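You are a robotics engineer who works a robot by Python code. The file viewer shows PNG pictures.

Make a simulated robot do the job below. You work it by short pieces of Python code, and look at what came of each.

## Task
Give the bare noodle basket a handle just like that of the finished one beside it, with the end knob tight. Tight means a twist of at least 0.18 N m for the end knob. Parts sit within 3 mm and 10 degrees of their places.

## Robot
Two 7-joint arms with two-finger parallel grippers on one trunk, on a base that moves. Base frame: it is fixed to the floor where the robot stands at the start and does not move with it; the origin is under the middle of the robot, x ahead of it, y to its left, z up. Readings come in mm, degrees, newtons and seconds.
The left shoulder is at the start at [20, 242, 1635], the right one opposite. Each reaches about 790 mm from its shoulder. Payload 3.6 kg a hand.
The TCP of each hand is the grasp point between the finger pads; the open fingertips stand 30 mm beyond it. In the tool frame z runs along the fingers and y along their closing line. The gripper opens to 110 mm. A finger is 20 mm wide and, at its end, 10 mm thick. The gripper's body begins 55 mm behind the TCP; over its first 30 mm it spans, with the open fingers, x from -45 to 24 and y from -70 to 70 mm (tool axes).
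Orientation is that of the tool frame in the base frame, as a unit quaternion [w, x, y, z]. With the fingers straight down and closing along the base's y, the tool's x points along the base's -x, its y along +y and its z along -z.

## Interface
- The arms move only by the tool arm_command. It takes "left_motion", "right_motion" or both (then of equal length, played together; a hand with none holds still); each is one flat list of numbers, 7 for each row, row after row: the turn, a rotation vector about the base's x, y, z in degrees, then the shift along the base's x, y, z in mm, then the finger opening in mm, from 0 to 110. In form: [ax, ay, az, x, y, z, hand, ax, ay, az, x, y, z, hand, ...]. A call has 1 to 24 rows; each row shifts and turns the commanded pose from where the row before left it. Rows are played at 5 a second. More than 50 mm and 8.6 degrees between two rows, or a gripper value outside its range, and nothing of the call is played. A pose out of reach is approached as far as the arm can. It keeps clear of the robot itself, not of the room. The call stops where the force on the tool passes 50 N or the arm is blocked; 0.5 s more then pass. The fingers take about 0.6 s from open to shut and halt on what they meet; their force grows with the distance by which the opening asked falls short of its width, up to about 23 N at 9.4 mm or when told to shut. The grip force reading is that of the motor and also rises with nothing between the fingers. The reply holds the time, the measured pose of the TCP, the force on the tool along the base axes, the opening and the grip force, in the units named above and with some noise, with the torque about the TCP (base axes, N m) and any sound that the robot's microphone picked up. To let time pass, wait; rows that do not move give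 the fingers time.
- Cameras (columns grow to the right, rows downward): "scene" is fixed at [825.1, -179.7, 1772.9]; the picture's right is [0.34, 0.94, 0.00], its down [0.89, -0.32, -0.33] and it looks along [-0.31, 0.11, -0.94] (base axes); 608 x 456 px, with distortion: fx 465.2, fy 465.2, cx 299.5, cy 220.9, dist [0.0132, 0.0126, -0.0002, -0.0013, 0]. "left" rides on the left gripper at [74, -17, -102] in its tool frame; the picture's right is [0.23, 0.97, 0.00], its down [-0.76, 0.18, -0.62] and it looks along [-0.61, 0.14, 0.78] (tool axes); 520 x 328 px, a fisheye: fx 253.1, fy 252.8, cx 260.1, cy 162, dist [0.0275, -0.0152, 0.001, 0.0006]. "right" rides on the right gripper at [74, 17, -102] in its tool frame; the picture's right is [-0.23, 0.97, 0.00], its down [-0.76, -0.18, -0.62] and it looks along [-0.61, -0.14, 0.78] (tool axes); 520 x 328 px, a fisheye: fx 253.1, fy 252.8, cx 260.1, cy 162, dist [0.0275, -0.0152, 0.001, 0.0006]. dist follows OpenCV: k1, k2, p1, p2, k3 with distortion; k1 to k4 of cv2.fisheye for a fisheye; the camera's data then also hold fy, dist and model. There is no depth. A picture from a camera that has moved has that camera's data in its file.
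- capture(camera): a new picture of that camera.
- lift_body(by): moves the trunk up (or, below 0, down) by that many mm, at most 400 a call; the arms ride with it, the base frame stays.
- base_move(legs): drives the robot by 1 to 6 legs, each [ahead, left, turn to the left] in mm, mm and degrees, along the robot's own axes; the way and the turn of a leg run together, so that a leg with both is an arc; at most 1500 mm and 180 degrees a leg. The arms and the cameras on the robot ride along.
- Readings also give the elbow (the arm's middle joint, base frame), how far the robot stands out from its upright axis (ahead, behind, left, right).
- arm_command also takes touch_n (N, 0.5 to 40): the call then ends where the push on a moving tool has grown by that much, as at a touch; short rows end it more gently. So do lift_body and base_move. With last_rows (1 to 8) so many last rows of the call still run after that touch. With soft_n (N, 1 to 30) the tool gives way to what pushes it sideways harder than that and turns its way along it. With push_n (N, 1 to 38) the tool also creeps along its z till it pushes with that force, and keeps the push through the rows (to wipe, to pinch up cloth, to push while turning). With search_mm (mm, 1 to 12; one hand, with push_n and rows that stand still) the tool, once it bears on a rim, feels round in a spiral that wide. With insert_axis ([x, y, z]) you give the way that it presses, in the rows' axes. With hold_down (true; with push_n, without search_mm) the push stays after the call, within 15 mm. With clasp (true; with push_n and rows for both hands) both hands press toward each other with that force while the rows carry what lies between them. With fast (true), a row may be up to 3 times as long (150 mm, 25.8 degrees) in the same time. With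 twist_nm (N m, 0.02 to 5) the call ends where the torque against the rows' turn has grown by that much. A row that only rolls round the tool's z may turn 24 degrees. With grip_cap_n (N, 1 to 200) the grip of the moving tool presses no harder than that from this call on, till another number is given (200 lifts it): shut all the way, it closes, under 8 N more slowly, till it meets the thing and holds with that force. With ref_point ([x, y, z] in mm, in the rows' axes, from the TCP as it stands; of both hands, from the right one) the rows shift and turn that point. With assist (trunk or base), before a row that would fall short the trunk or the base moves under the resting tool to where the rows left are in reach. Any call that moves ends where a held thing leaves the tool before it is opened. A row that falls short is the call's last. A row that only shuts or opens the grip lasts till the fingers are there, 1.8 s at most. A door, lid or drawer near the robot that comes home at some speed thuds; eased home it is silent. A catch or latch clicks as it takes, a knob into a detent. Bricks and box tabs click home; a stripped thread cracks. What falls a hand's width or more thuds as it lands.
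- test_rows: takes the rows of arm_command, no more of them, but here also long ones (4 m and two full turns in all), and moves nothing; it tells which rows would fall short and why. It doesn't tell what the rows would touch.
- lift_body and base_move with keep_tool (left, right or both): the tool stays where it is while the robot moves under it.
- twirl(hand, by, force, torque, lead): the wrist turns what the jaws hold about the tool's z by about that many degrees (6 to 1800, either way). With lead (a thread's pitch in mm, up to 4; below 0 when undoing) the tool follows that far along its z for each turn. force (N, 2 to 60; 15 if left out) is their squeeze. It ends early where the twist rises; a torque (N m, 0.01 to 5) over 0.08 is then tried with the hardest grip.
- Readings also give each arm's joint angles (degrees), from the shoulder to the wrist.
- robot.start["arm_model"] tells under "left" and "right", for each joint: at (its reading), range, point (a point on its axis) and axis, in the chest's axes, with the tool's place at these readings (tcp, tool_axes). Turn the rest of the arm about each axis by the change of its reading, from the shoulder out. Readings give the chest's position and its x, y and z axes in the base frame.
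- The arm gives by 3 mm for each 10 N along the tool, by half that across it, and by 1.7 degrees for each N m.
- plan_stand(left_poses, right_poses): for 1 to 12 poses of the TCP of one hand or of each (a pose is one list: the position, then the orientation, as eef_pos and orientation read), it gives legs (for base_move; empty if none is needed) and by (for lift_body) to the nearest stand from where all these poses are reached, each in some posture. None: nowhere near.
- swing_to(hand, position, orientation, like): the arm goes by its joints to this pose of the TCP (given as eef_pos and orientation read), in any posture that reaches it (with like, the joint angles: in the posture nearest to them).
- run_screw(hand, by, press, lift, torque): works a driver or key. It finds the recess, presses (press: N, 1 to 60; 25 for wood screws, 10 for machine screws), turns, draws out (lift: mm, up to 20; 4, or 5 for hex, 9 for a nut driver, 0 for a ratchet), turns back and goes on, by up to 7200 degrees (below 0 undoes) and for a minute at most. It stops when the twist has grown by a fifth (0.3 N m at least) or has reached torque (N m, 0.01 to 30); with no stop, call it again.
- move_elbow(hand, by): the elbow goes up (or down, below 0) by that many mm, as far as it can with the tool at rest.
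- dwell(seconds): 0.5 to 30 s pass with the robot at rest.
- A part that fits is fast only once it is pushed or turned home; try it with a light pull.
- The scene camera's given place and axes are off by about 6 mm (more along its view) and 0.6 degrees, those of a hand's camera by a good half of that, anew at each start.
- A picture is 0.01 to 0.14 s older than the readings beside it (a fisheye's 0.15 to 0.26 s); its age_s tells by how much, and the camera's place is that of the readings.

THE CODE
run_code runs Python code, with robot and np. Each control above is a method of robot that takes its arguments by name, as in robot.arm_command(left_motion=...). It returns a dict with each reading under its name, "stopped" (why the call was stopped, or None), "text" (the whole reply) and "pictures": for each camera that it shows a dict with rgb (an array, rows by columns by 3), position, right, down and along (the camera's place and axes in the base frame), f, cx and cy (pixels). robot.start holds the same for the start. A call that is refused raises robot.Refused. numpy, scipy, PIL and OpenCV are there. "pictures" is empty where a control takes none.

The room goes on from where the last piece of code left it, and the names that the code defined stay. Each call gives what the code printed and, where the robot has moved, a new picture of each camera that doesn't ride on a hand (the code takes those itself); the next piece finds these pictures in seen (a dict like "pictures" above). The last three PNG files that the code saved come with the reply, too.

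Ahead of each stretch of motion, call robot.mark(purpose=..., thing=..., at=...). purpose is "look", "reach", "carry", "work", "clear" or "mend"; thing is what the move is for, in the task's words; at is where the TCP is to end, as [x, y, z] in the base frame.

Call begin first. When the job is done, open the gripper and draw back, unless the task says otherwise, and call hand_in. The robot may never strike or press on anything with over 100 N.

Request:
begin()

```text
The code runs in /workdir/runs/start0.
time_s: 0.0
left_eef_pos: [401.3, 88.2, 1205.4]
left_orientation: [0.0, 0.001, 1.0, 0.0]
left_contact_force: [0.3, -0.3, -0.4]
left_moment: [0.02, -0.01, 0.0]
left_opening: 110.3
left_grasp_force: 0.1
left_joint angles: [17.0, -7.0, -20.5, 86.9, 48.7, -133.1, 70.6]
left_elbow: [137.8, 195.0, 1350.8]
right_eef_pos: [359.1, -201.1, 1107.3]
right_orientation: [0.001, 0.0, 1.0, -0.001]
right_contact_force: [-0.5, -0.5, -0.8]
right_moment: [0.0, -0.01, -0.03]
right_opening: 109.9
right_grasp_force: 0.1
right_joint angles: [4.4, -0.1, -7.2, 85.8, 35.9, -109.8, 42.6]
right_elbow: [71.3, -238.0, 1326.1]
trunk travel left (down, up): [-748.0, 15.0]
robot x, y, heading: [0.8, 0.6, -0.0]
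stands out: [457.0, 270.0, 301.0, 295.0]
chest position: [0.8, 0.0, 1634.7]
chest axes: [[1.0, 0.0, 0.0], [0.0, 1.0, 0.0], [0.0, 0.0, 1.0]]
at 0 s; pictures: scene
```

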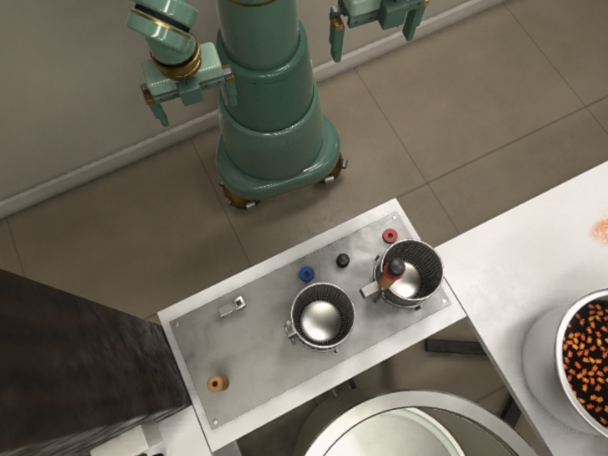

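```python
import numpy as np, cv2
from PIL import Image
print(robot.start.keys())
print(robot.start['arm_model'])
print(robot.start['text'])
p=robot.start['pictures']['scene']
print({k:v for k,v in p.items() if k!='rgb'})
im=Image.fromarray(p['rgb'])
im.crop((150,170,480,456)).resize((1320,1144),Image.LANCZOS).save('s.png')
for c in ['left','right']:
    r=robot.capture(camera=c)
    q=r['pictures'][c]
    print({k:v for k,v in q.items() if k!='rgb'})
    Image.fromarray(q['rgb']).resize((1040,656),Image.LANCZOS).save(c+'.png')
```

```text
dict_keys(['stopped', 'text', 'time_s', 'left_eef_pos', 'left_orientation', 'left_contact_force', 'left_moment', 'left_opening', 'left_grasp_force', 'left_joint angles', 'left_elbow', 'right_eef_pos', 'right_orientation', 'right_contact_force', 'right_moment', 'right_opening', 'right_grasp_force', 'right_joint angles', 'right_elbow', 'trunk travel left (down, up)', 'robot x, y, heading', 'stands out', 'chest position', 'chest axes', 'pictures', 'arm_model'])
{'left': {'at': [16.96, -6.98, -20.53, 86.89, 48.69, -133.13, 70.61], 'range': [[-66.0, 170.0], [-23.0, 147.0], [-147.0, 147.0], [2.0, 144.0], [-164.0, 164.0], [-164.0, 164.0], [-172.0, 172.0]], 'point': [[19.5, 173.8, 0.2], [19.5, 241.8, 0.2], [46.7, 230.4, -88.6], [135.7, 193.7, -286.8], [225.5, 158.1, -290.8], [401.3, 88.7, -239.4], [401.3, 88.8, -294.4]], 'axis': [[0.0, -1.0, 0.0], [0.9564, 0.0, 0.292], [-0.2898, 0.1215, 0.9493], [-0.3686, -0.9296, 0.0065], [-0.8977, 0.3541, -0.2622], [-0.8167, -0.2876, 0.5002], [0.0001, -0.0002, 1.0]], 'slides': [False, False, False, False, False, False, False], 'tcp': [401.3, 88.8, -429.4], 'tool_axes': [[-1.0, 0.0, 0.0002], [0.0, 1.0, 0.0002], [-0.0001, 0.0002, -1.0]]}, 'right': {'at': [4.4, -0.11, -7.23, 85.82, 35.87, -109.79, 42.65], 'range':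 [[-66.0, 170.0], [-23.0, 147.0], [-147.0, 147.0], [2.0, 144.0], [-164.0, 164.0], [-164.0, 164.0], [-172.0, 172.0]], 'point': [[19.5, -173.6, 0.3], [19.5, -241.6, 0.3], [26.7, -241.5, -93.1], [72.4, -237.4, -308.6], [163.9, -226.0, -337.4], [358.2, -201.4, -336.7], [358.2, -201.4, -391.7]], 'axis': [[0.0, -1.0, 0.0], [-0.997, 0.0, -0.077], [0.077, 0.0018, -0.997], [0.1256, -0.992, 0.0079], [0.9921, 0.1257, 0.0037], [0.5867, -0.637, -0.5001], [0.0, -0.0002, -1.0]], 'slides': [False, False, False, False, False, False, False], 'tcp': [358.2, -201.5, -526.7], 'tool_axes': [[-1.0, -0.0001, 0.0001], [-0.0001, 1.0, -0.0002], [0.0, -0.0002, -1.0]]}}
time_s: 0.0
left_eef_pos: [401.3, 88.2, 1205.4]
left_orientation: [0.0, 0.001, 1.0, 0.0]
left_contact_force: [0.3, -0.3, -0.4]
left_moment: [0.02, -0.01, 0.0]
left_opening: 110.3
left_grasp_force: 0.1
left_joint angles: [17.0, -7.0, -20.5, 86.9, 48.7, -133.1, 70.6]
left_elbow: [137.8, 195.0, 1350.8]
right_eef_pos: [359.1, -201.1, 1107.3]
right_orientation: [0.001, 0.0, 1.0, -0.001]
right_contact_force: [-0.5, -0.5, -0.8]
right_moment: [0.0, -0.01, -0.03]
right_opening: 109.9
right_grasp_force: 0.1
right_joint angles: [4.4, -0.1, -7.2, 85.8, 35.9, -109.8, 42.6]
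right_elbow: [71.3, -238.0, 1326.1]
trunk travel left (down, up): [-748.0, 15.0]
robot x, y, heading: [0.8, 0.6, -0.0]
stands out: [457.0, 270.0, 301.0, 295.0]
chest position: [0.8, 0.0, 1634.7]
chest axes: [[1.0, 0.0, 0.0], [0.0, 1.0, 0.0], [0.0, 0.0, 1.0]]
{'position': array([ 825.1, -179.7, 1772.9]), 'right': array([0.3363, 0.9418, 0.    ]), 'down': array([ 0.8895, -0.3176, -0.3284]), 'along': array([-0.3093,  0.1104, -0.9445]), 'f': 465.2, 'cx': 299.5, 'cy': 220.9, 'fy': 465.2, 'dist': array([ 0.0132,  0.0126, -0.0002, -0.0013,  0.    ]), 'model': 'radial', 'age_s': 0.107}
{'position': array([ 327.5,   71.9, 1306.7]), 'right': array([-2.278e-01,  9.737e-01,  2.000e-04]), 'down': array([0.7619, 0.1782, 0.6225]), 'along': array([ 0.6062,  0.1419, -0.7826]), 'f': 253.1, 'cx': 260.1, 'cy': 162.0, 'fy': 252.8, 'dist': array([ 0.0275, -0.0152,  0.001 ,  0.0006]), 'model': 'fisheye', 'age_s': 0.202}
{'position': array([ 285.7, -185.2, 1207.8]), 'right': array([ 2.267e-01,  9.740e-01, -4.000e-04]), 'down': array([ 0.762 , -0.1771,  0.6229]), 'along': array([ 0.6066, -0.1415, -0.7823]), 'f': 253.1, 'cx': 260.1, 'cy': 162.0, 'fy': 252.8, 'dist': array([ 0.0275, -0.0152,  0.001 ,  0.0006]), 'model': 'fisheye', 'age_s': 0.184}
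at 0 s; pictures: s.png, left.png, right.png
```

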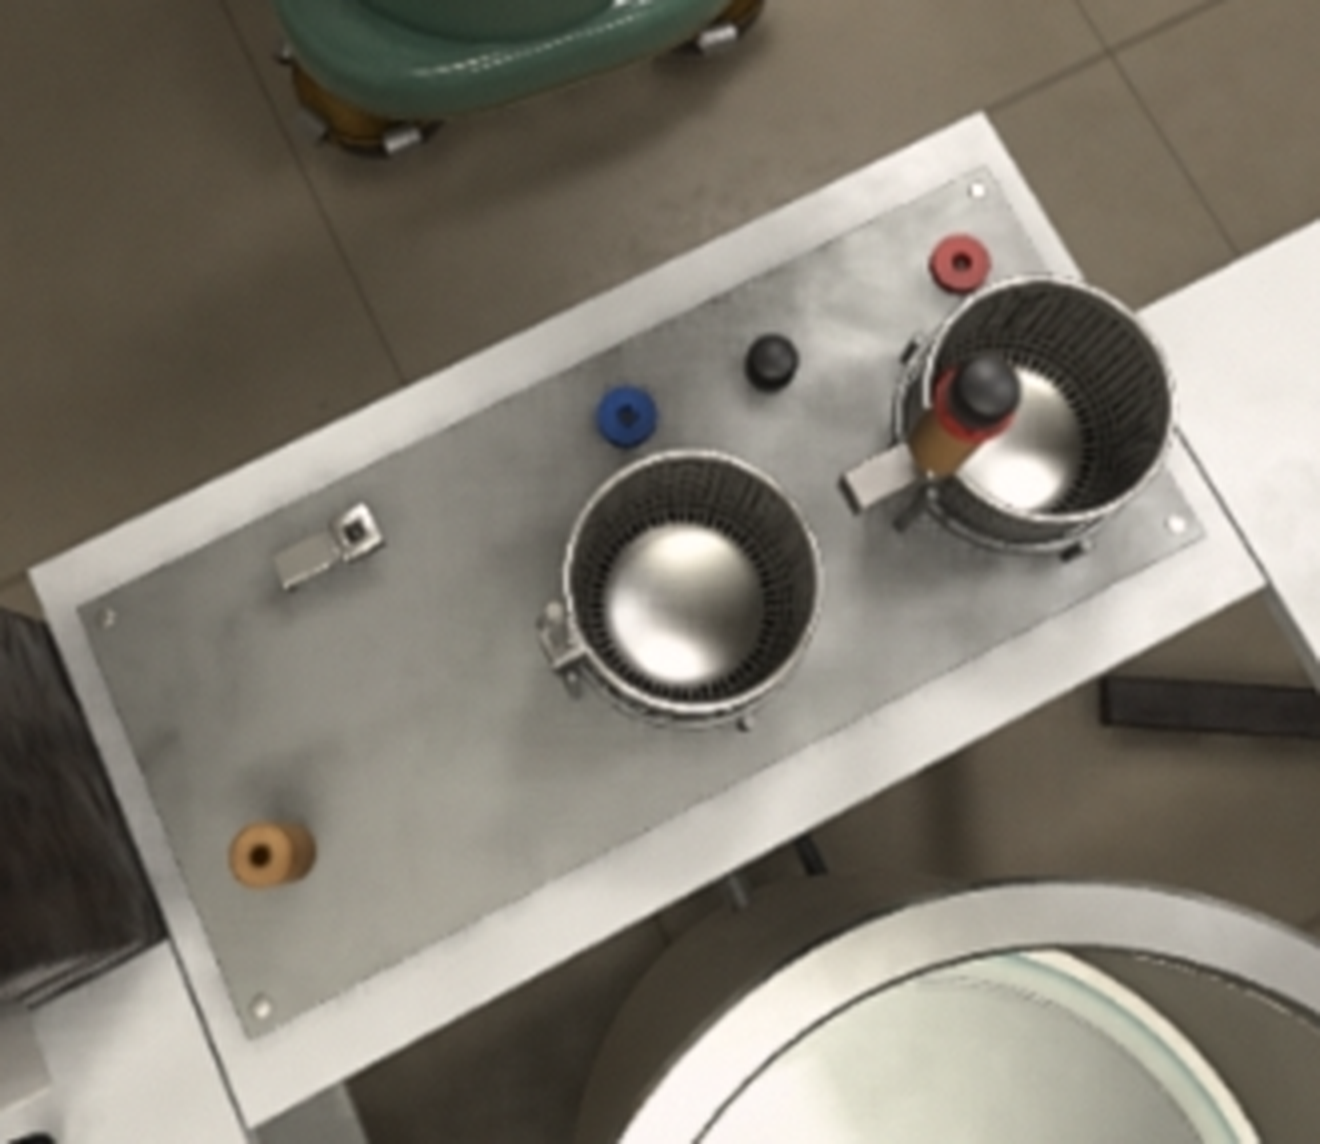

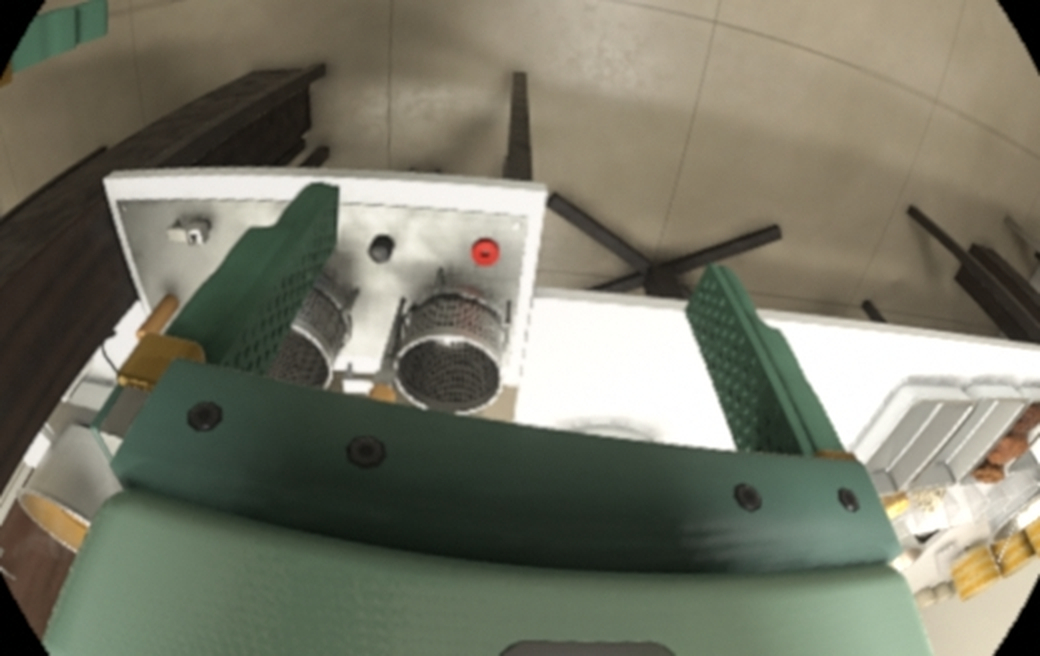

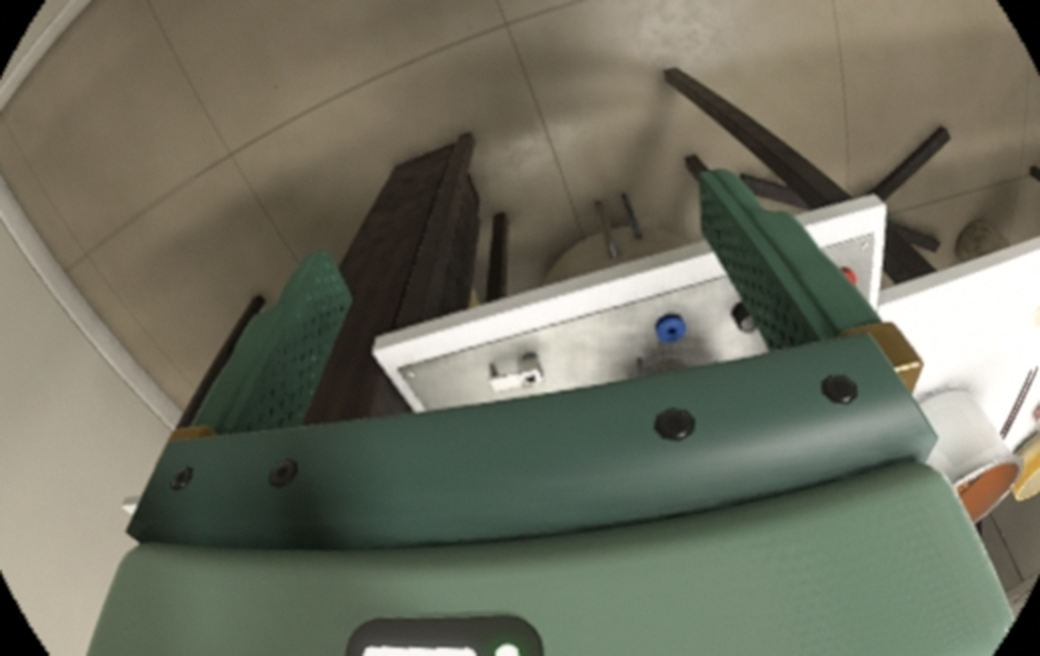

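```python
from scipy.spatial.transform import Rotation as Rot
from scipy.optimize import least_squares
np.set_printoptions(precision=2,suppress=True,linewidth=150)
def Kof(p): return np.array([[p['f'],0,p['cx']],[0,p['fy'],p['cy']],[0,0,1.]])
def Rof(p): return np.array([p['right'],p['down'],p['along']]).T
def ray(p,u,v):
    pt=np.array([[[u,v]]],float)
    if p['model']=='fisheye':
        x,y=(u-p['cx'])/p['f'],(v-p['cy'])/p['fy']; td=np.hypot(x,y); t=td; k=p['dist']
        for i in range(20):
            t=td/(1+k[0]*t**2+k[1]*t**4+k[2]*t**6+k[3]*t**8)
        d=np.array([np.sin(t)*x/max(td,1e-9),np.sin(t)*y/max(td,1e-9),np.cos(t)])
    else:
        n=cv2.undistortPoints(pt,Kof(p),np.array(p['dist'],float))[0,0]
        d=np.array([n[0],n[1],1.])
    d=Rof(p)@d
    return np.array(p['position'],float),d/np.linalg.norm(d)
def proj(p,X):
    X=np.atleast_2d(np.array(X,float))
    c=(X-p['position'])@Rof(p)
    if p['model']=='fisheye':
        r=np.hypot(c[:,0],c[:,1]); t=np.arctan2(r,c[:,2]); k=p['dist']
        td=t*(1+k[0]*t**2+k[1]*t**4+k[2]*t**6+k[3]*t**8)
        uv=np.c_[p['cx']+p['f']*td*c[:,0]/r,p['cy']+p['fy']*td*c[:,1]/r]
    else:
        uv=cv2.projectPoints(c,np.zeros(3),np.zeros(3),Kof(p),np.array(p['dist'],float))[0][:,0]
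    return uv if len(uv)>1 else uv[0]
def atz(p,u,v,z):
    o,d=ray(p,u,v); return o+d*(z-o[2])/d[2]
def tri(obs):
    A=np.zeros((3,3));b=np.zeros(3)
    for p,u,v in obs:
        o,d=ray(p,u,v);M=np.eye(3)-np.outer(d,d);A+=M;b+=M@o
    X=np.linalg.solve(A,b)
    return X,[np.round(proj(p,X)-[u,v],1) for p,u,v in obs]
def stack(cam,n=6):
    ps=[robot.capture(camera=cam)['pictures'][cam] for i in range(n)]
    q=dict(ps[0]); q['rgb']=np.mean([x['rgb'].astype(float) for x in ps],0).round().astype(np.uint8)
    for k in ['position','right','down','along']: q[k]=np.mean([x[k] for x in ps],0)
    return q
from PIL import ImageDraw
def zoom(p,box,s,name,grid=10,pts=None,gamma=1):
    a=p['rgb']
    if gamma!=1: a=(255*(a/255.)**gamma).astype(np.uint8)
    x0,y0,x1,y1=box
    im=Image.fromarray(a).crop(box).resize(((x1-x0)*s,(y1-y0)*s),Image.BICUBIC)
    d=ImageDraw.Draw(im)
    if grid:
        for x in range((x0//grid+1)*grid,x1,grid):
            X=(x-x0+.5)*s; d.line([X,0,X,8],fill=(255,255,0)); d.text((X+2,8),str(x),fill=(255,255,0))
        for y in range((y0//grid+1)*grid,y1,grid):
            Y=(y-y0+.5)*s; d.line([0,Y,8,Y],fill=(255,255,0)); d.text((10,Y-4),str(y),fill=(255,255,0))
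    if pts is not None:
        for u,v in np.atleast_2d(pts):
            X=(u-x0+.5)*s;Y=(v-y0+.5)*s; d.ellipse([X-1.5,Y-1.5,X+1.5,Y+1.5],fill=(0,255,0))
    im.save(name)
S0=stack('scene',10);L0=stack('left');R0=stack('right')
zoom(S0,(270,215,455,365),7,'s.png')
zoom(L0,(40,75,290,215),5,'left.png')
zoom(R0,(180,90,450,215),5,'right.png')
```

```text
at 0 s; pictures: s.png, left.png, right.png
```

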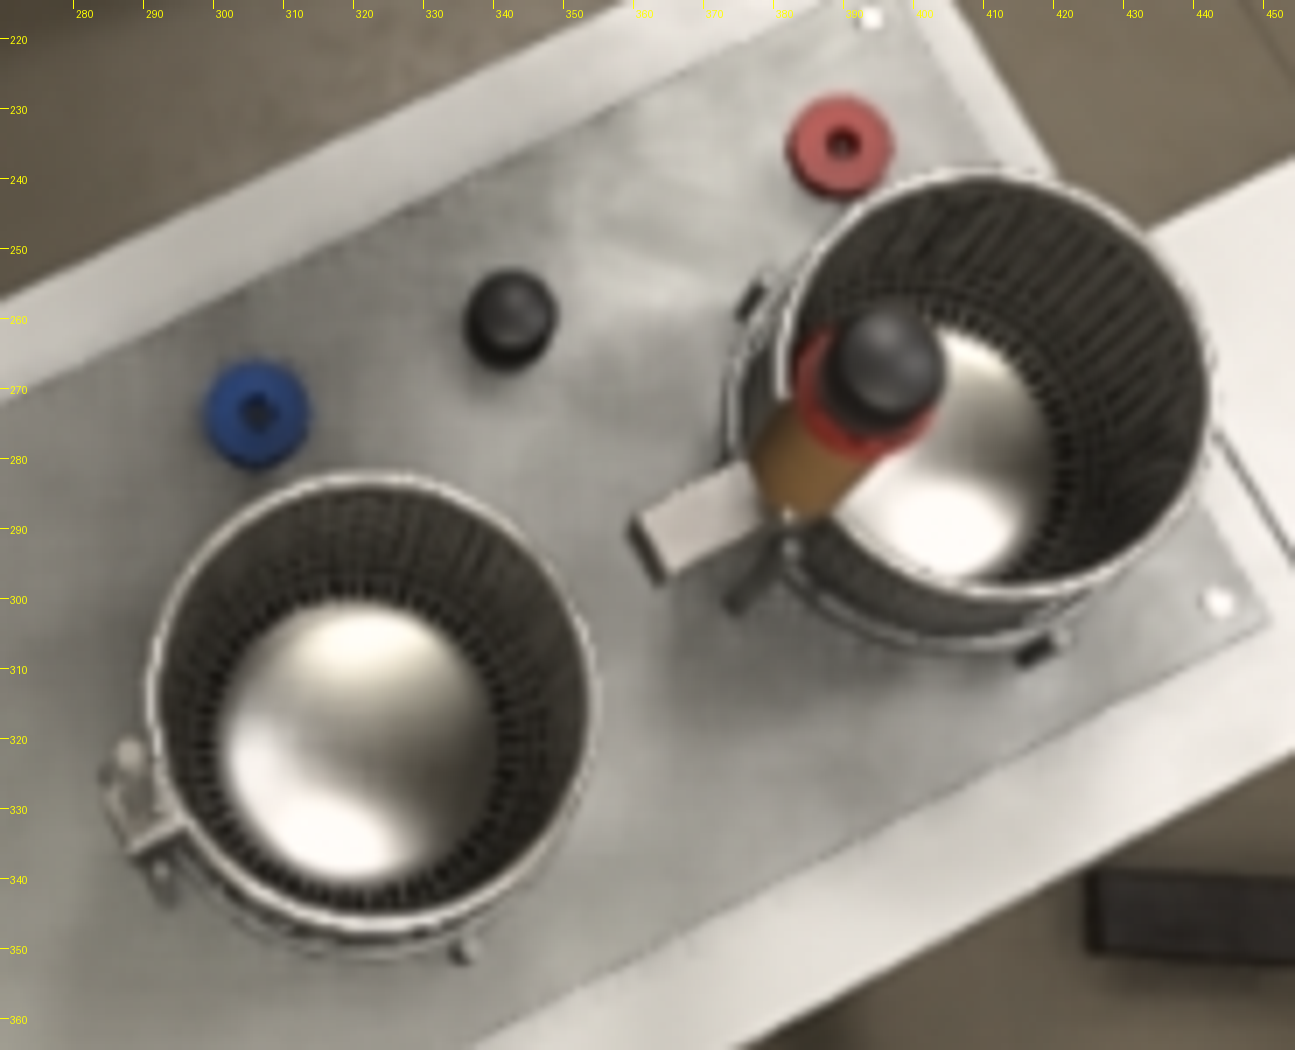

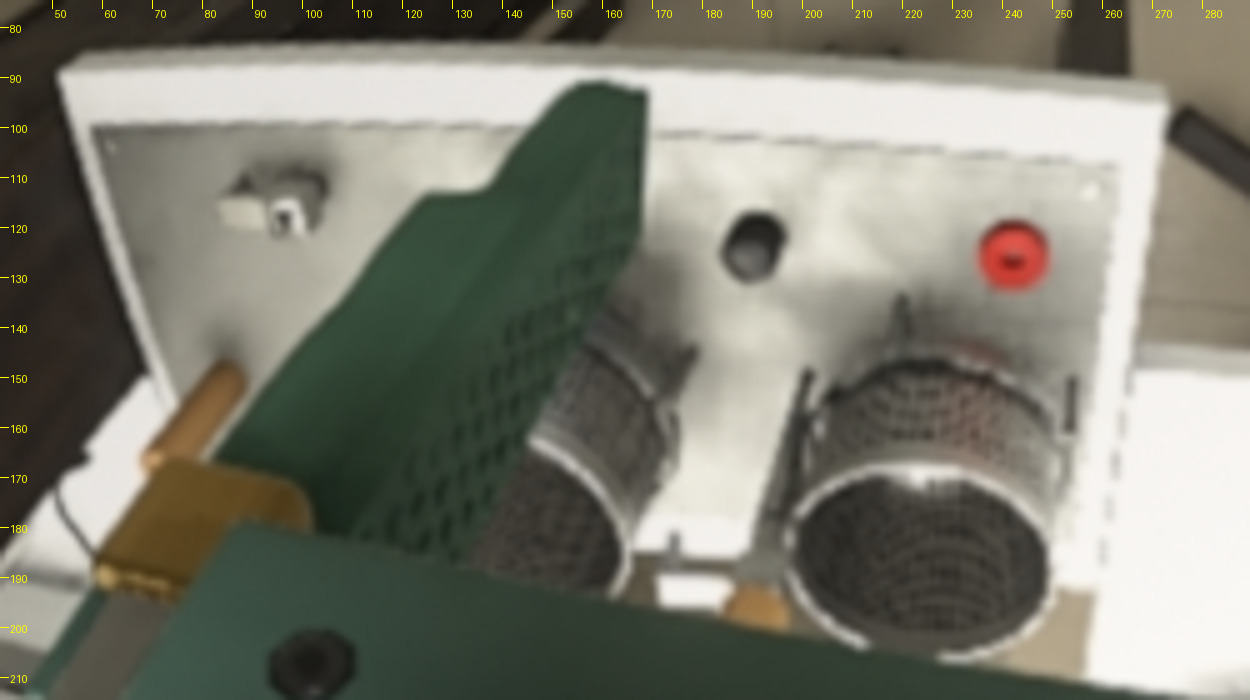

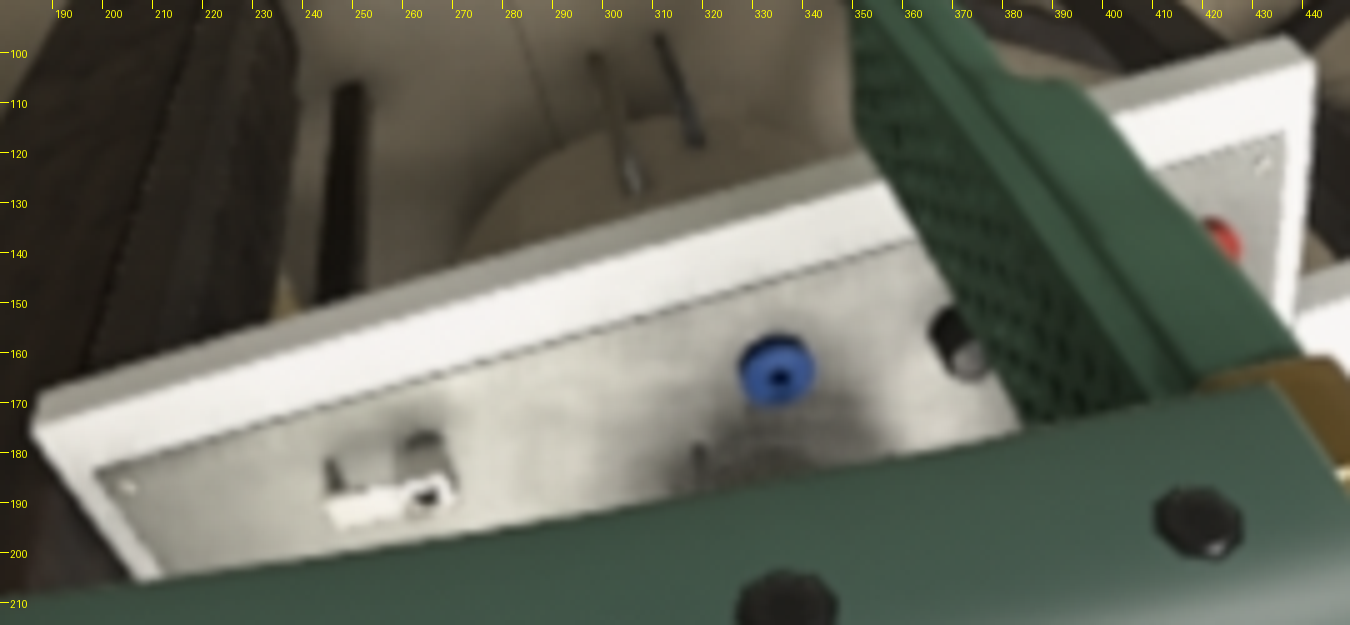

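```python
def z2(box,s,X,Y): return box[0]+X/s-.5, box[1]+Y/s-.5
bS=(270,215);bL=(40,75);bR=(180,90)
print('screw NL',tri([(S0,*z2(bS,7,871,17)),(L0,*z2(bL,5,1090,190)),(R0,*z2(bR,5,1262,163))]))
print('screw NR',tri([(S0,*z2((150,170),4,108,618)),(L0,*z2(bL,5,111,147)),(R0,*z2(bR,5,128,486))]))
print('corner NL',tri([(S0,*z2((150,170),4,984,112)),(L0,*z2(bL,5,1168,102)),(R0,*z2(bR,5,1314,63))]))
print('corner NR',tri([(S0,*z2((150,170),4,29,573)),(L0,*z2(bL,5,58,73)),(R0,*z2(bR,5,31,431))]))
print('red',tri([(S0,*z2(bS,7,843,143)),(L0,*z2(bL,5,1013,259))]))
print('blue',tri([(S0,*z2(bS,7,258,411)),(R0,*z2(bR,5,779,375))]))
print('knob',tri([(S0,*z2(bS,7,513,312)),(L0,*z2(bL,5,749,262)),(R0,*z2(bR,5,970,360))]))
print('hook hole',tri([(S0,*z2((150,170),4,356,529)),(L0,*z2(bL,5,284,217)),(R0,*z2(bR,5,427,497))]))
print('wood top',tri([(S0,*z2((150,170),4,260,856)),(L0,*z2(bL,5,160,462))]))
print('rim fin',tri([(S0,*z2(bS,7,995,382)),(L0,*z2(bL,5,921,562))]))
zoom(S0,(195,280,265,330),14,'s.png')
zoom(S0,(270,300,320,360),16,'s2.png')
```

```text
screw NL (array([575.11, 124.39, 808.96]), [array([-2.3,  2.9]), array([ 0.1, -1.5]), array([3.7, 0.4])])
screw NR (array([ 634.95, -382.02,  813.79]), [array([-3. ,  0.9]), array([-0.6, -1.5]), array([3.9, 0.5])])
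corner NL (array([531.71, 148.48, 802.25]), [array([-2.2,  2.7]), array([ 0.1, -0.5]), array([ 3.4, -0.6])])
corner NR (array([ 597.7 , -414.95,  810.33]), [array([-3.1,  0.4]), array([-0.3, -1.2]), array([3.6, 0.6])])
red (array([610.03,  99.25, 829.17]), [array([-0.9,  0.1]), array([0.7, 0.4])])
blue (array([ 627.53, -100.83,  819.7 ]), [array([-3.1,  1.5]), array([ 3.4, -0.6])])
knob (array([630.19, -19.72, 832.04]), [array([-2.3,  2.6]), array([-0.8, -1.6]), array([4.4, 0.1])])
hook hole (array([ 641.04, -249.54,  843.65]), [array([-3.2,  1.3]), array([-0.4, -1.4]), array([4.1, 0.4])])
wood top (array([ 774.24, -323.27,  894.3 ]), [array([-0.7, -0.2]), array([0.4, 0.2])])
rim fin (array([706.86,  82.85, 924.98]), [array([-0.7,  0.1]), array([0.5, 0.3])])
at 0 s; pictures: s.png, s2.png
```

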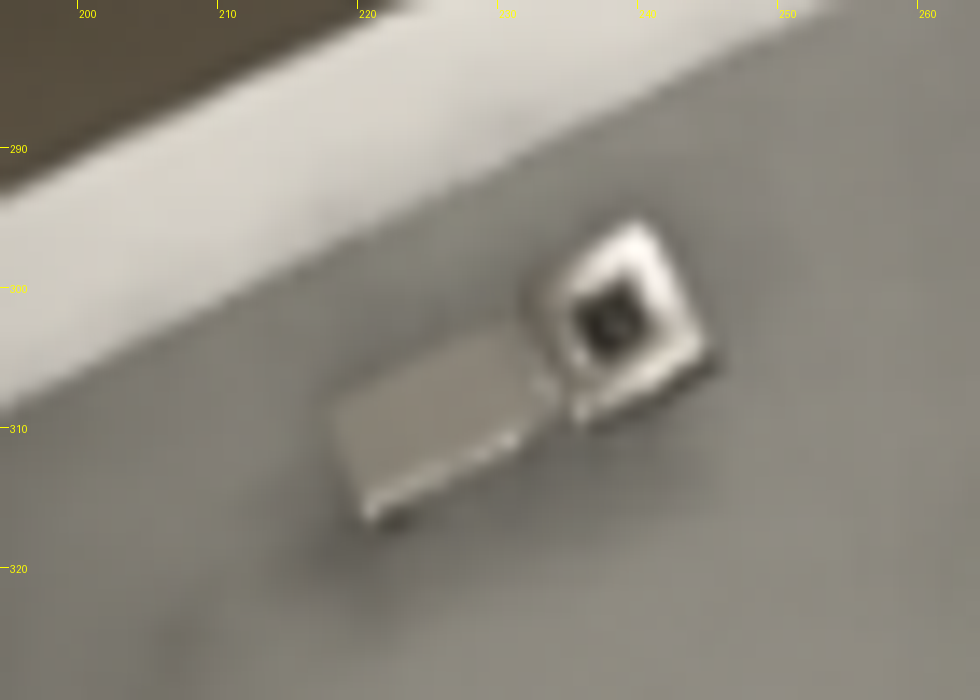

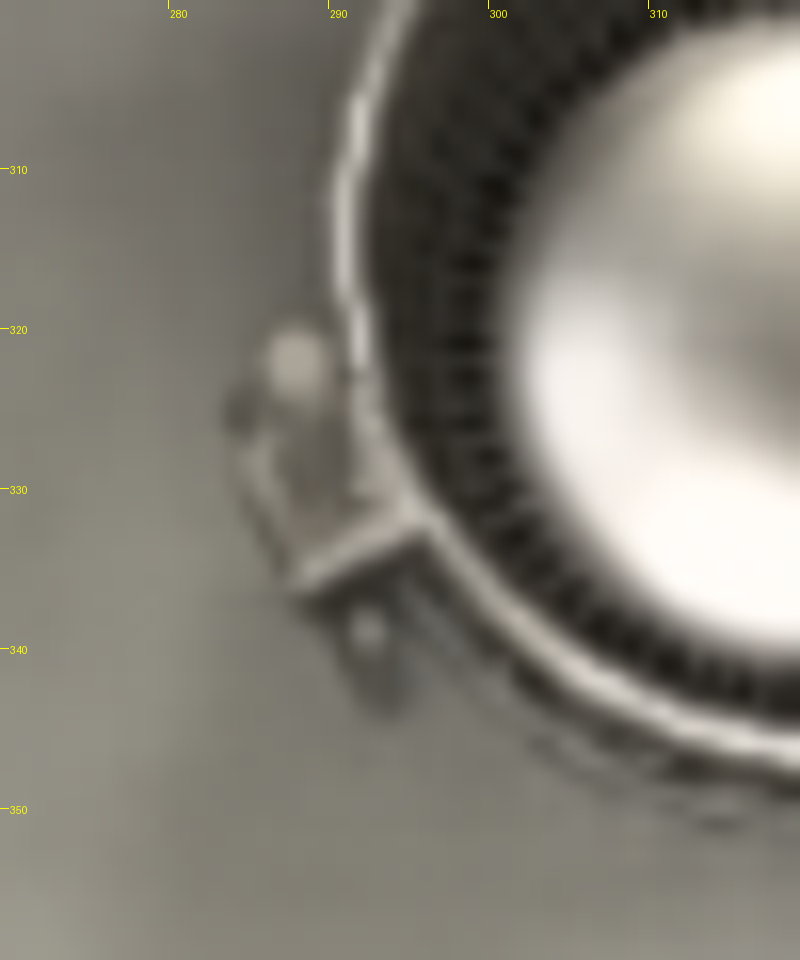

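```python
zoom(S0,(0,230,260,456),5,'s.png',grid=20,gamma=0.5)
zoom(R0,(100,40,330,230),5,'right.png',grid=20,gamma=0.5)
zoom(L0,(0,0,300,240),4,'left.png',grid=20,gamma=0.5)
for z in [925,950,1000,1030,1050]:
    print(z,atz(S0,288,322,z),atz(S0,289.5,329,z),atz(S0,396.5,266.5,z),atz(S0,379,285,z))
print('base front',atz(S0,250,205,50),atz(S0,330,180,50))
print('leg',atz(L0,259.5,36,0),atz(R0,335,36,0))
```

```text
925 [ 721.27 -164.5   925.  ] [ 733.78 -166.01  925.  ] [693.16  59.63 925.  ] [714.36  15.3  925.  ]
950 [ 724.33 -164.95  950.  ] [ 736.47 -166.41  950.  ] [697.05  52.57 950.  ] [717.63   9.55 950.  ]
1000 [ 730.46 -165.85 1000.  ] [ 741.85 -167.22 1000.  ] [ 704.83   38.46 1000.  ] [ 724.16   -1.95 1000.  ]
1030 [ 734.13 -166.38 1030.  ] [ 745.08 -167.7  1030.  ] [ 709.5    29.99 1030.  ] [ 728.07   -8.85 1030.  ]
1050 [ 736.58 -166.74 1050.  ] [ 747.24 -168.03 1050.  ] [ 712.61   24.35 1050.  ] [ 730.69  -13.45 1050.  ]
base front [ 132.   -140.75   50.  ] [137.46 196.79  50.  ]
leg [555.17 122.2    0.  ] [560.16 113.87   0.  ]
at 0 s; pictures: s.png, right.png, left.png
```

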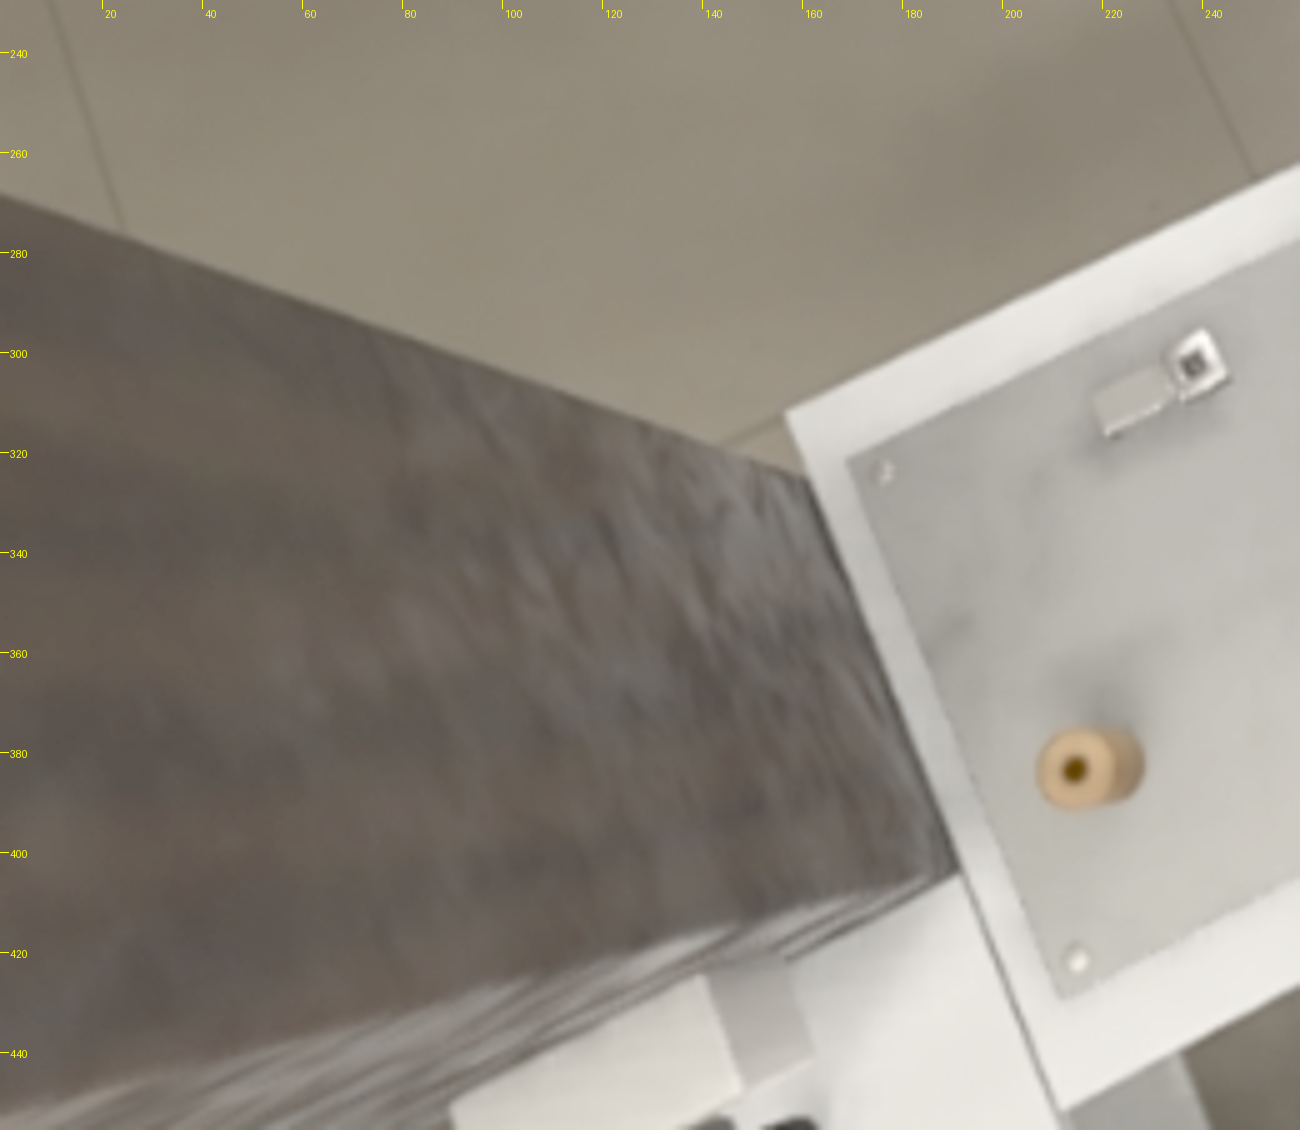

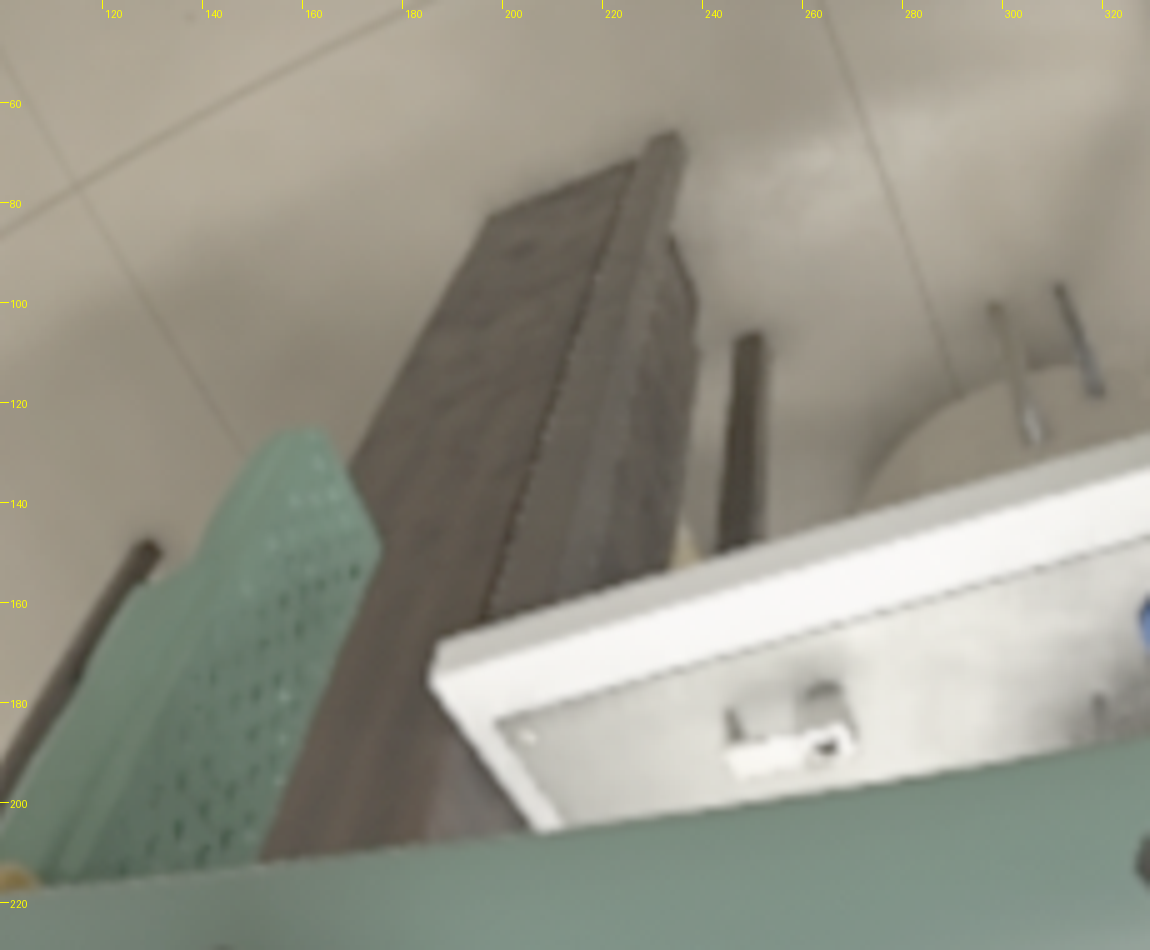

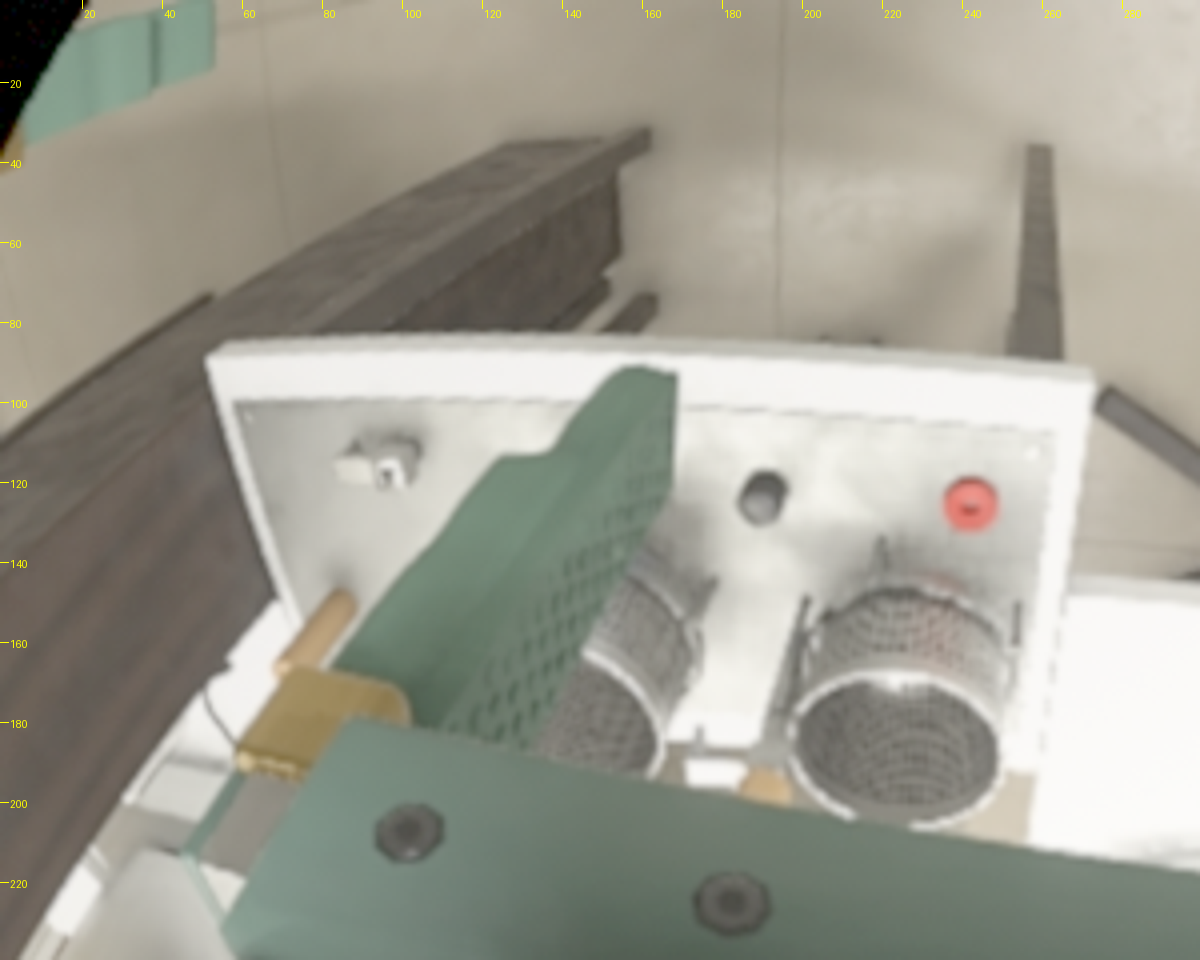

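```python
print('cab foot',atz(R0,197,83,0),atz(R0,233,66,0),atz(R0,236,69,0),atz(L0,162,31,0),atz(L0,126,35,0),atz(R0,238,100,0),atz(L0,154,65,0))
print('cab edges at 812',atz(S0,161,325,812),atz(S0,190,404,812),atz(S0,0,268,812),atz(S0,0,452,812))
for nm,(u,v) in dict(cNR=(157,312),cFR=(212,451),cNL=(395.5,197.5),cFL=(466,315),sNR=(176.4,323.8),sFR=(215,421.5),sNL=(394,217),sFL=(443.8,300.5)).items():
    print(nm,atz(S0,u,v,812))
print('wall', atz(S0,0,215,0),atz(S0,430,35,0))
```

```text
cab foot [ 648.6  -599.76    0.  ] [ 610.29 -396.59    0.  ] [ 629.   -386.53    0.  ] [ 613.13 -380.89    0.  ] [ 653.77 -591.6     0.  ] [ 794.83 -422.05    0.  ] [ 809.72 -412.52    0.  ]
cab edges at 812 [ 626.31 -406.23  812.  ] [ 789.97 -389.87  812.  ] [ 398.13 -692.59  812.  ] [ 749.56 -737.52  812.  ]
cNR [ 598.14 -407.58  812.  ]
cFR [ 882.21 -372.44  812.  ]
cNL [530.39 152.44 812.  ]
cFL [816.19 184.38 812.  ]
sNR [ 634.51 -376.41  812.  ]
sFR [ 835.81 -353.38  812.  ]
sNL [571.63 130.91 812.  ]
sFL [774.25 154.58 812.  ]
wall [ -183.12 -1095.95    -0.  ] [-415.54  910.82    0.  ]
at 0 s; pictures: none, as the robot has not moved
```

```python
AM=robot.start['arm_model']
def fk(side,q,chest=np.zeros(3),CR=np.eye(3)):
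    m=AM[side]; R=np.eye(3); t=np.zeros(3); pts=[]
    for i in range(7):
        p=R@np.array(m['point'][i])+t; a=R@np.array(m['axis'][i]); pts.append(p)
        Ri=Rot.from_rotvec(a/np.linalg.norm(a)*np.radians(q[i]-m['at'][i])).as_matrix()
        R=Ri@R; t=Ri@(t-p)+p
    return CR@(R@np.array(m['tcp'])+t)+chest, CR@R@np.array(m['tool_axes']).T, np.array(pts)@CR.T+chest
def ik(side,P,R,q0,chest,w=0.02):
    rg=np.array(AM[side]['range'])
    def f(q):
        p,r,_=fk(side,q,chest)
        return np.r_[p-P,200*Rot.from_matrix(r@R.T).as_rotvec(),w*(q-q0)]
    s=least_squares(f,np.clip(q0,rg[:,0]+1,rg[:,1]-1),bounds=(rg[:,0],rg[:,1]))
    return s.x,np.linalg.norm(s.fun[:6])
RD=np.array([[-1,0,0],[0,1,0],[0,0,-1.]])
def ori(yaw,lean=0): # lean>0: fingers point forward (camera below)
    return Rot.from_euler('z',yaw,degrees=True).as_matrix()@Rot.from_euler('y',-lean,degrees=True).as_matrix()@RD
def quat(R):
    q=Rot.from_matrix(R).as_quat(); return [q[3],q[0],q[1],q[2]]
def qR(q): return Rot.from_quat([q[1],q[2],q[3],q[0]]).as_matrix()
poses=[('hook',[630,-268,844],ori(7,45)),('hookup',[728,-185,1100],ori(7,45)),('hookdn',[728,-185,957],ori(7,45)),
('woodup',[774,-323,1000],ori(-83,15)),('wood',[774,-323,900],ori(-83,15)),('woodrod',[738,-167,1165],ori(-45,15)),('woodseat',[738,-167,1040],ori(-45,15)),
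('ring',[610,99,845],ori(0,0)),('ringrod',[738,-167,1110],ori(0,0)),('knob',[630,-20,848],ori(0,0)),('knobrod',[738,-167,1110],ori(0,0))]
for chest in [np.array([270,60,1335.]),np.array([300,50,1385.])]:
    q=np.array(AM['right']['at'])
    for n,P,R in poses:
        q,e=ik('right',np.array(P,float),R,q,chest)
        pts=fk('right',q,chest)[2]
        print(n,q.round(0),round(e,1),'elbow',pts[3].round(0),'wrist',pts[5].round(0))
print(robot.plan_stand(right_poses=[list(P)+quat(R) for n,P,R in poses]))
zoom(S0,(110,0,450,140),4,'s.png',grid=20,gamma=0.7)
```

```text
hook [-20.  23.  -2. 101.  33. -40.   9.] 0.0 elbow [ 219. -305. 1056.] wrist [ 497. -284.  978.]
hookup [  12.   13.   -4.  127.   51. -112.   43.] 0.0 elbow [ 382. -252. 1044.] wrist [ 595. -201. 1234.]
hookdn [  0.  17. -10. 110.  31. -73.  29.] 0.0 elbow [ 318. -267. 1035.] wrist [ 595. -201. 1091.]
woodup [  41.   -8.   29.   75.    5. -124.   95.] 0.0 elbow [ 513. -155. 1117.] wrist [ 768. -274. 1184.]
wood [  36.   -2.   24.   60.    4. -104.   96.] 0.0 elbow [ 494. -183. 1098.] wrist [ 768. -274. 1084.]
woodrod [  40.  -23.   11.  104.   30. -164.   92.] 26.5 elbow [ 499.  -65. 1134.] wrist [ 700. -130. 1331.]
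woodseat [  27.  -15.    5.  100.   32. -148.   92.] 0.0 elbow [ 454. -104. 1080.] wrist [ 703. -132. 1224.]
ring [  12.  -18.  -32.   72.   28. -112.   72.] 0.0 elbow [ 376.  -71. 1055.] wrist [ 610.   99. 1035.]
ringrod [  43.  -23.   22.   93.   35. -164.   48.] 34.3 elbow [ 507.  -70. 1139.] wrist [ 741. -165. 1281.]
knob [   6.  -17.  -10.   86.   23. -116.   50.] 0.0 elbow [ 348.  -84. 1043.] wrist [ 630.  -20. 1038.]
knobrod [  43.  -23.   22.   93.   35. -164.   48.] 34.3 elbow [ 507.  -70. 1139.] wrist [ 741. -165. 1281.]
hook [-22.  25.  -9.  94.  22. -27.  15.] 0.0 elbow [ 242. -320. 1110.] wrist [ 497. -284.  978.]
hookup [  2.  16.  -7. 129.  42. -99.  40.] 0.0 elbow [ 357. -274. 1085.] wrist [ 595. -201. 1234.]
hookdn [ -6.  18. -13. 107.  23. -62.  30.] 0.0 elbow [ 317. -281. 1085.] wrist [ 595. -201. 1091.]
woodup [  33.  -10.   30.   80.    3. -117.   92.] 0.0 elbow [ 510. -152. 1139.] wrist [ 768. -274. 1184.]
wood [ 30.  -4.  25.  61.   1. -96.  94.] 0.0 elbow [ 496. -184. 1127.] wrist [ 768. -274. 1084.]
woodrod [  29.  -23.    6.  111.   33. -164.   95.] 16.5 elbow [ 487.  -73. 1148.] wrist [ 699. -130. 1337.]
woodseat [  18.  -10.   -2.  103.   33. -141.   94.] 0.0 elbow [ 441. -135. 1102.] wrist [ 703. -132. 1224.]
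ring [ 11. -16. -38.  64.  25. -99.  71.] 0.0 elbow [ 399.  -88. 1100.] wrist [ 610.   99. 1035.]
ringrod [  31.  -23.   17.  101.   40. -164.   51.] 23.5 elbow [ 493.  -77. 1151.] wrist [ 734. -163. 1286.]
knob [   2.  -13.  -17.   80.   21. -105.   51.] 0.0 elbow [ 360. -115. 1084.] wrist [ 630.  -20. 1038.]
knobrod [  31.  -23.   17.  101.   40. -164.   51.] 23.5 elbow [ 493.  -77. 1151.] wrist [ 734. -163. 1286.]
{'stopped': None, 'text': 'legs: [[150.0, 0.0, 0.0], [0.0, 0.0, 15.0]]\nby: -500.0', 'legs': [[150.0, 0.0, 0.0], [0.0, 0.0, 15.0]], 'by': -500.0, 'pictures': {}}
at 0 s; pictures: scene, s.png
```

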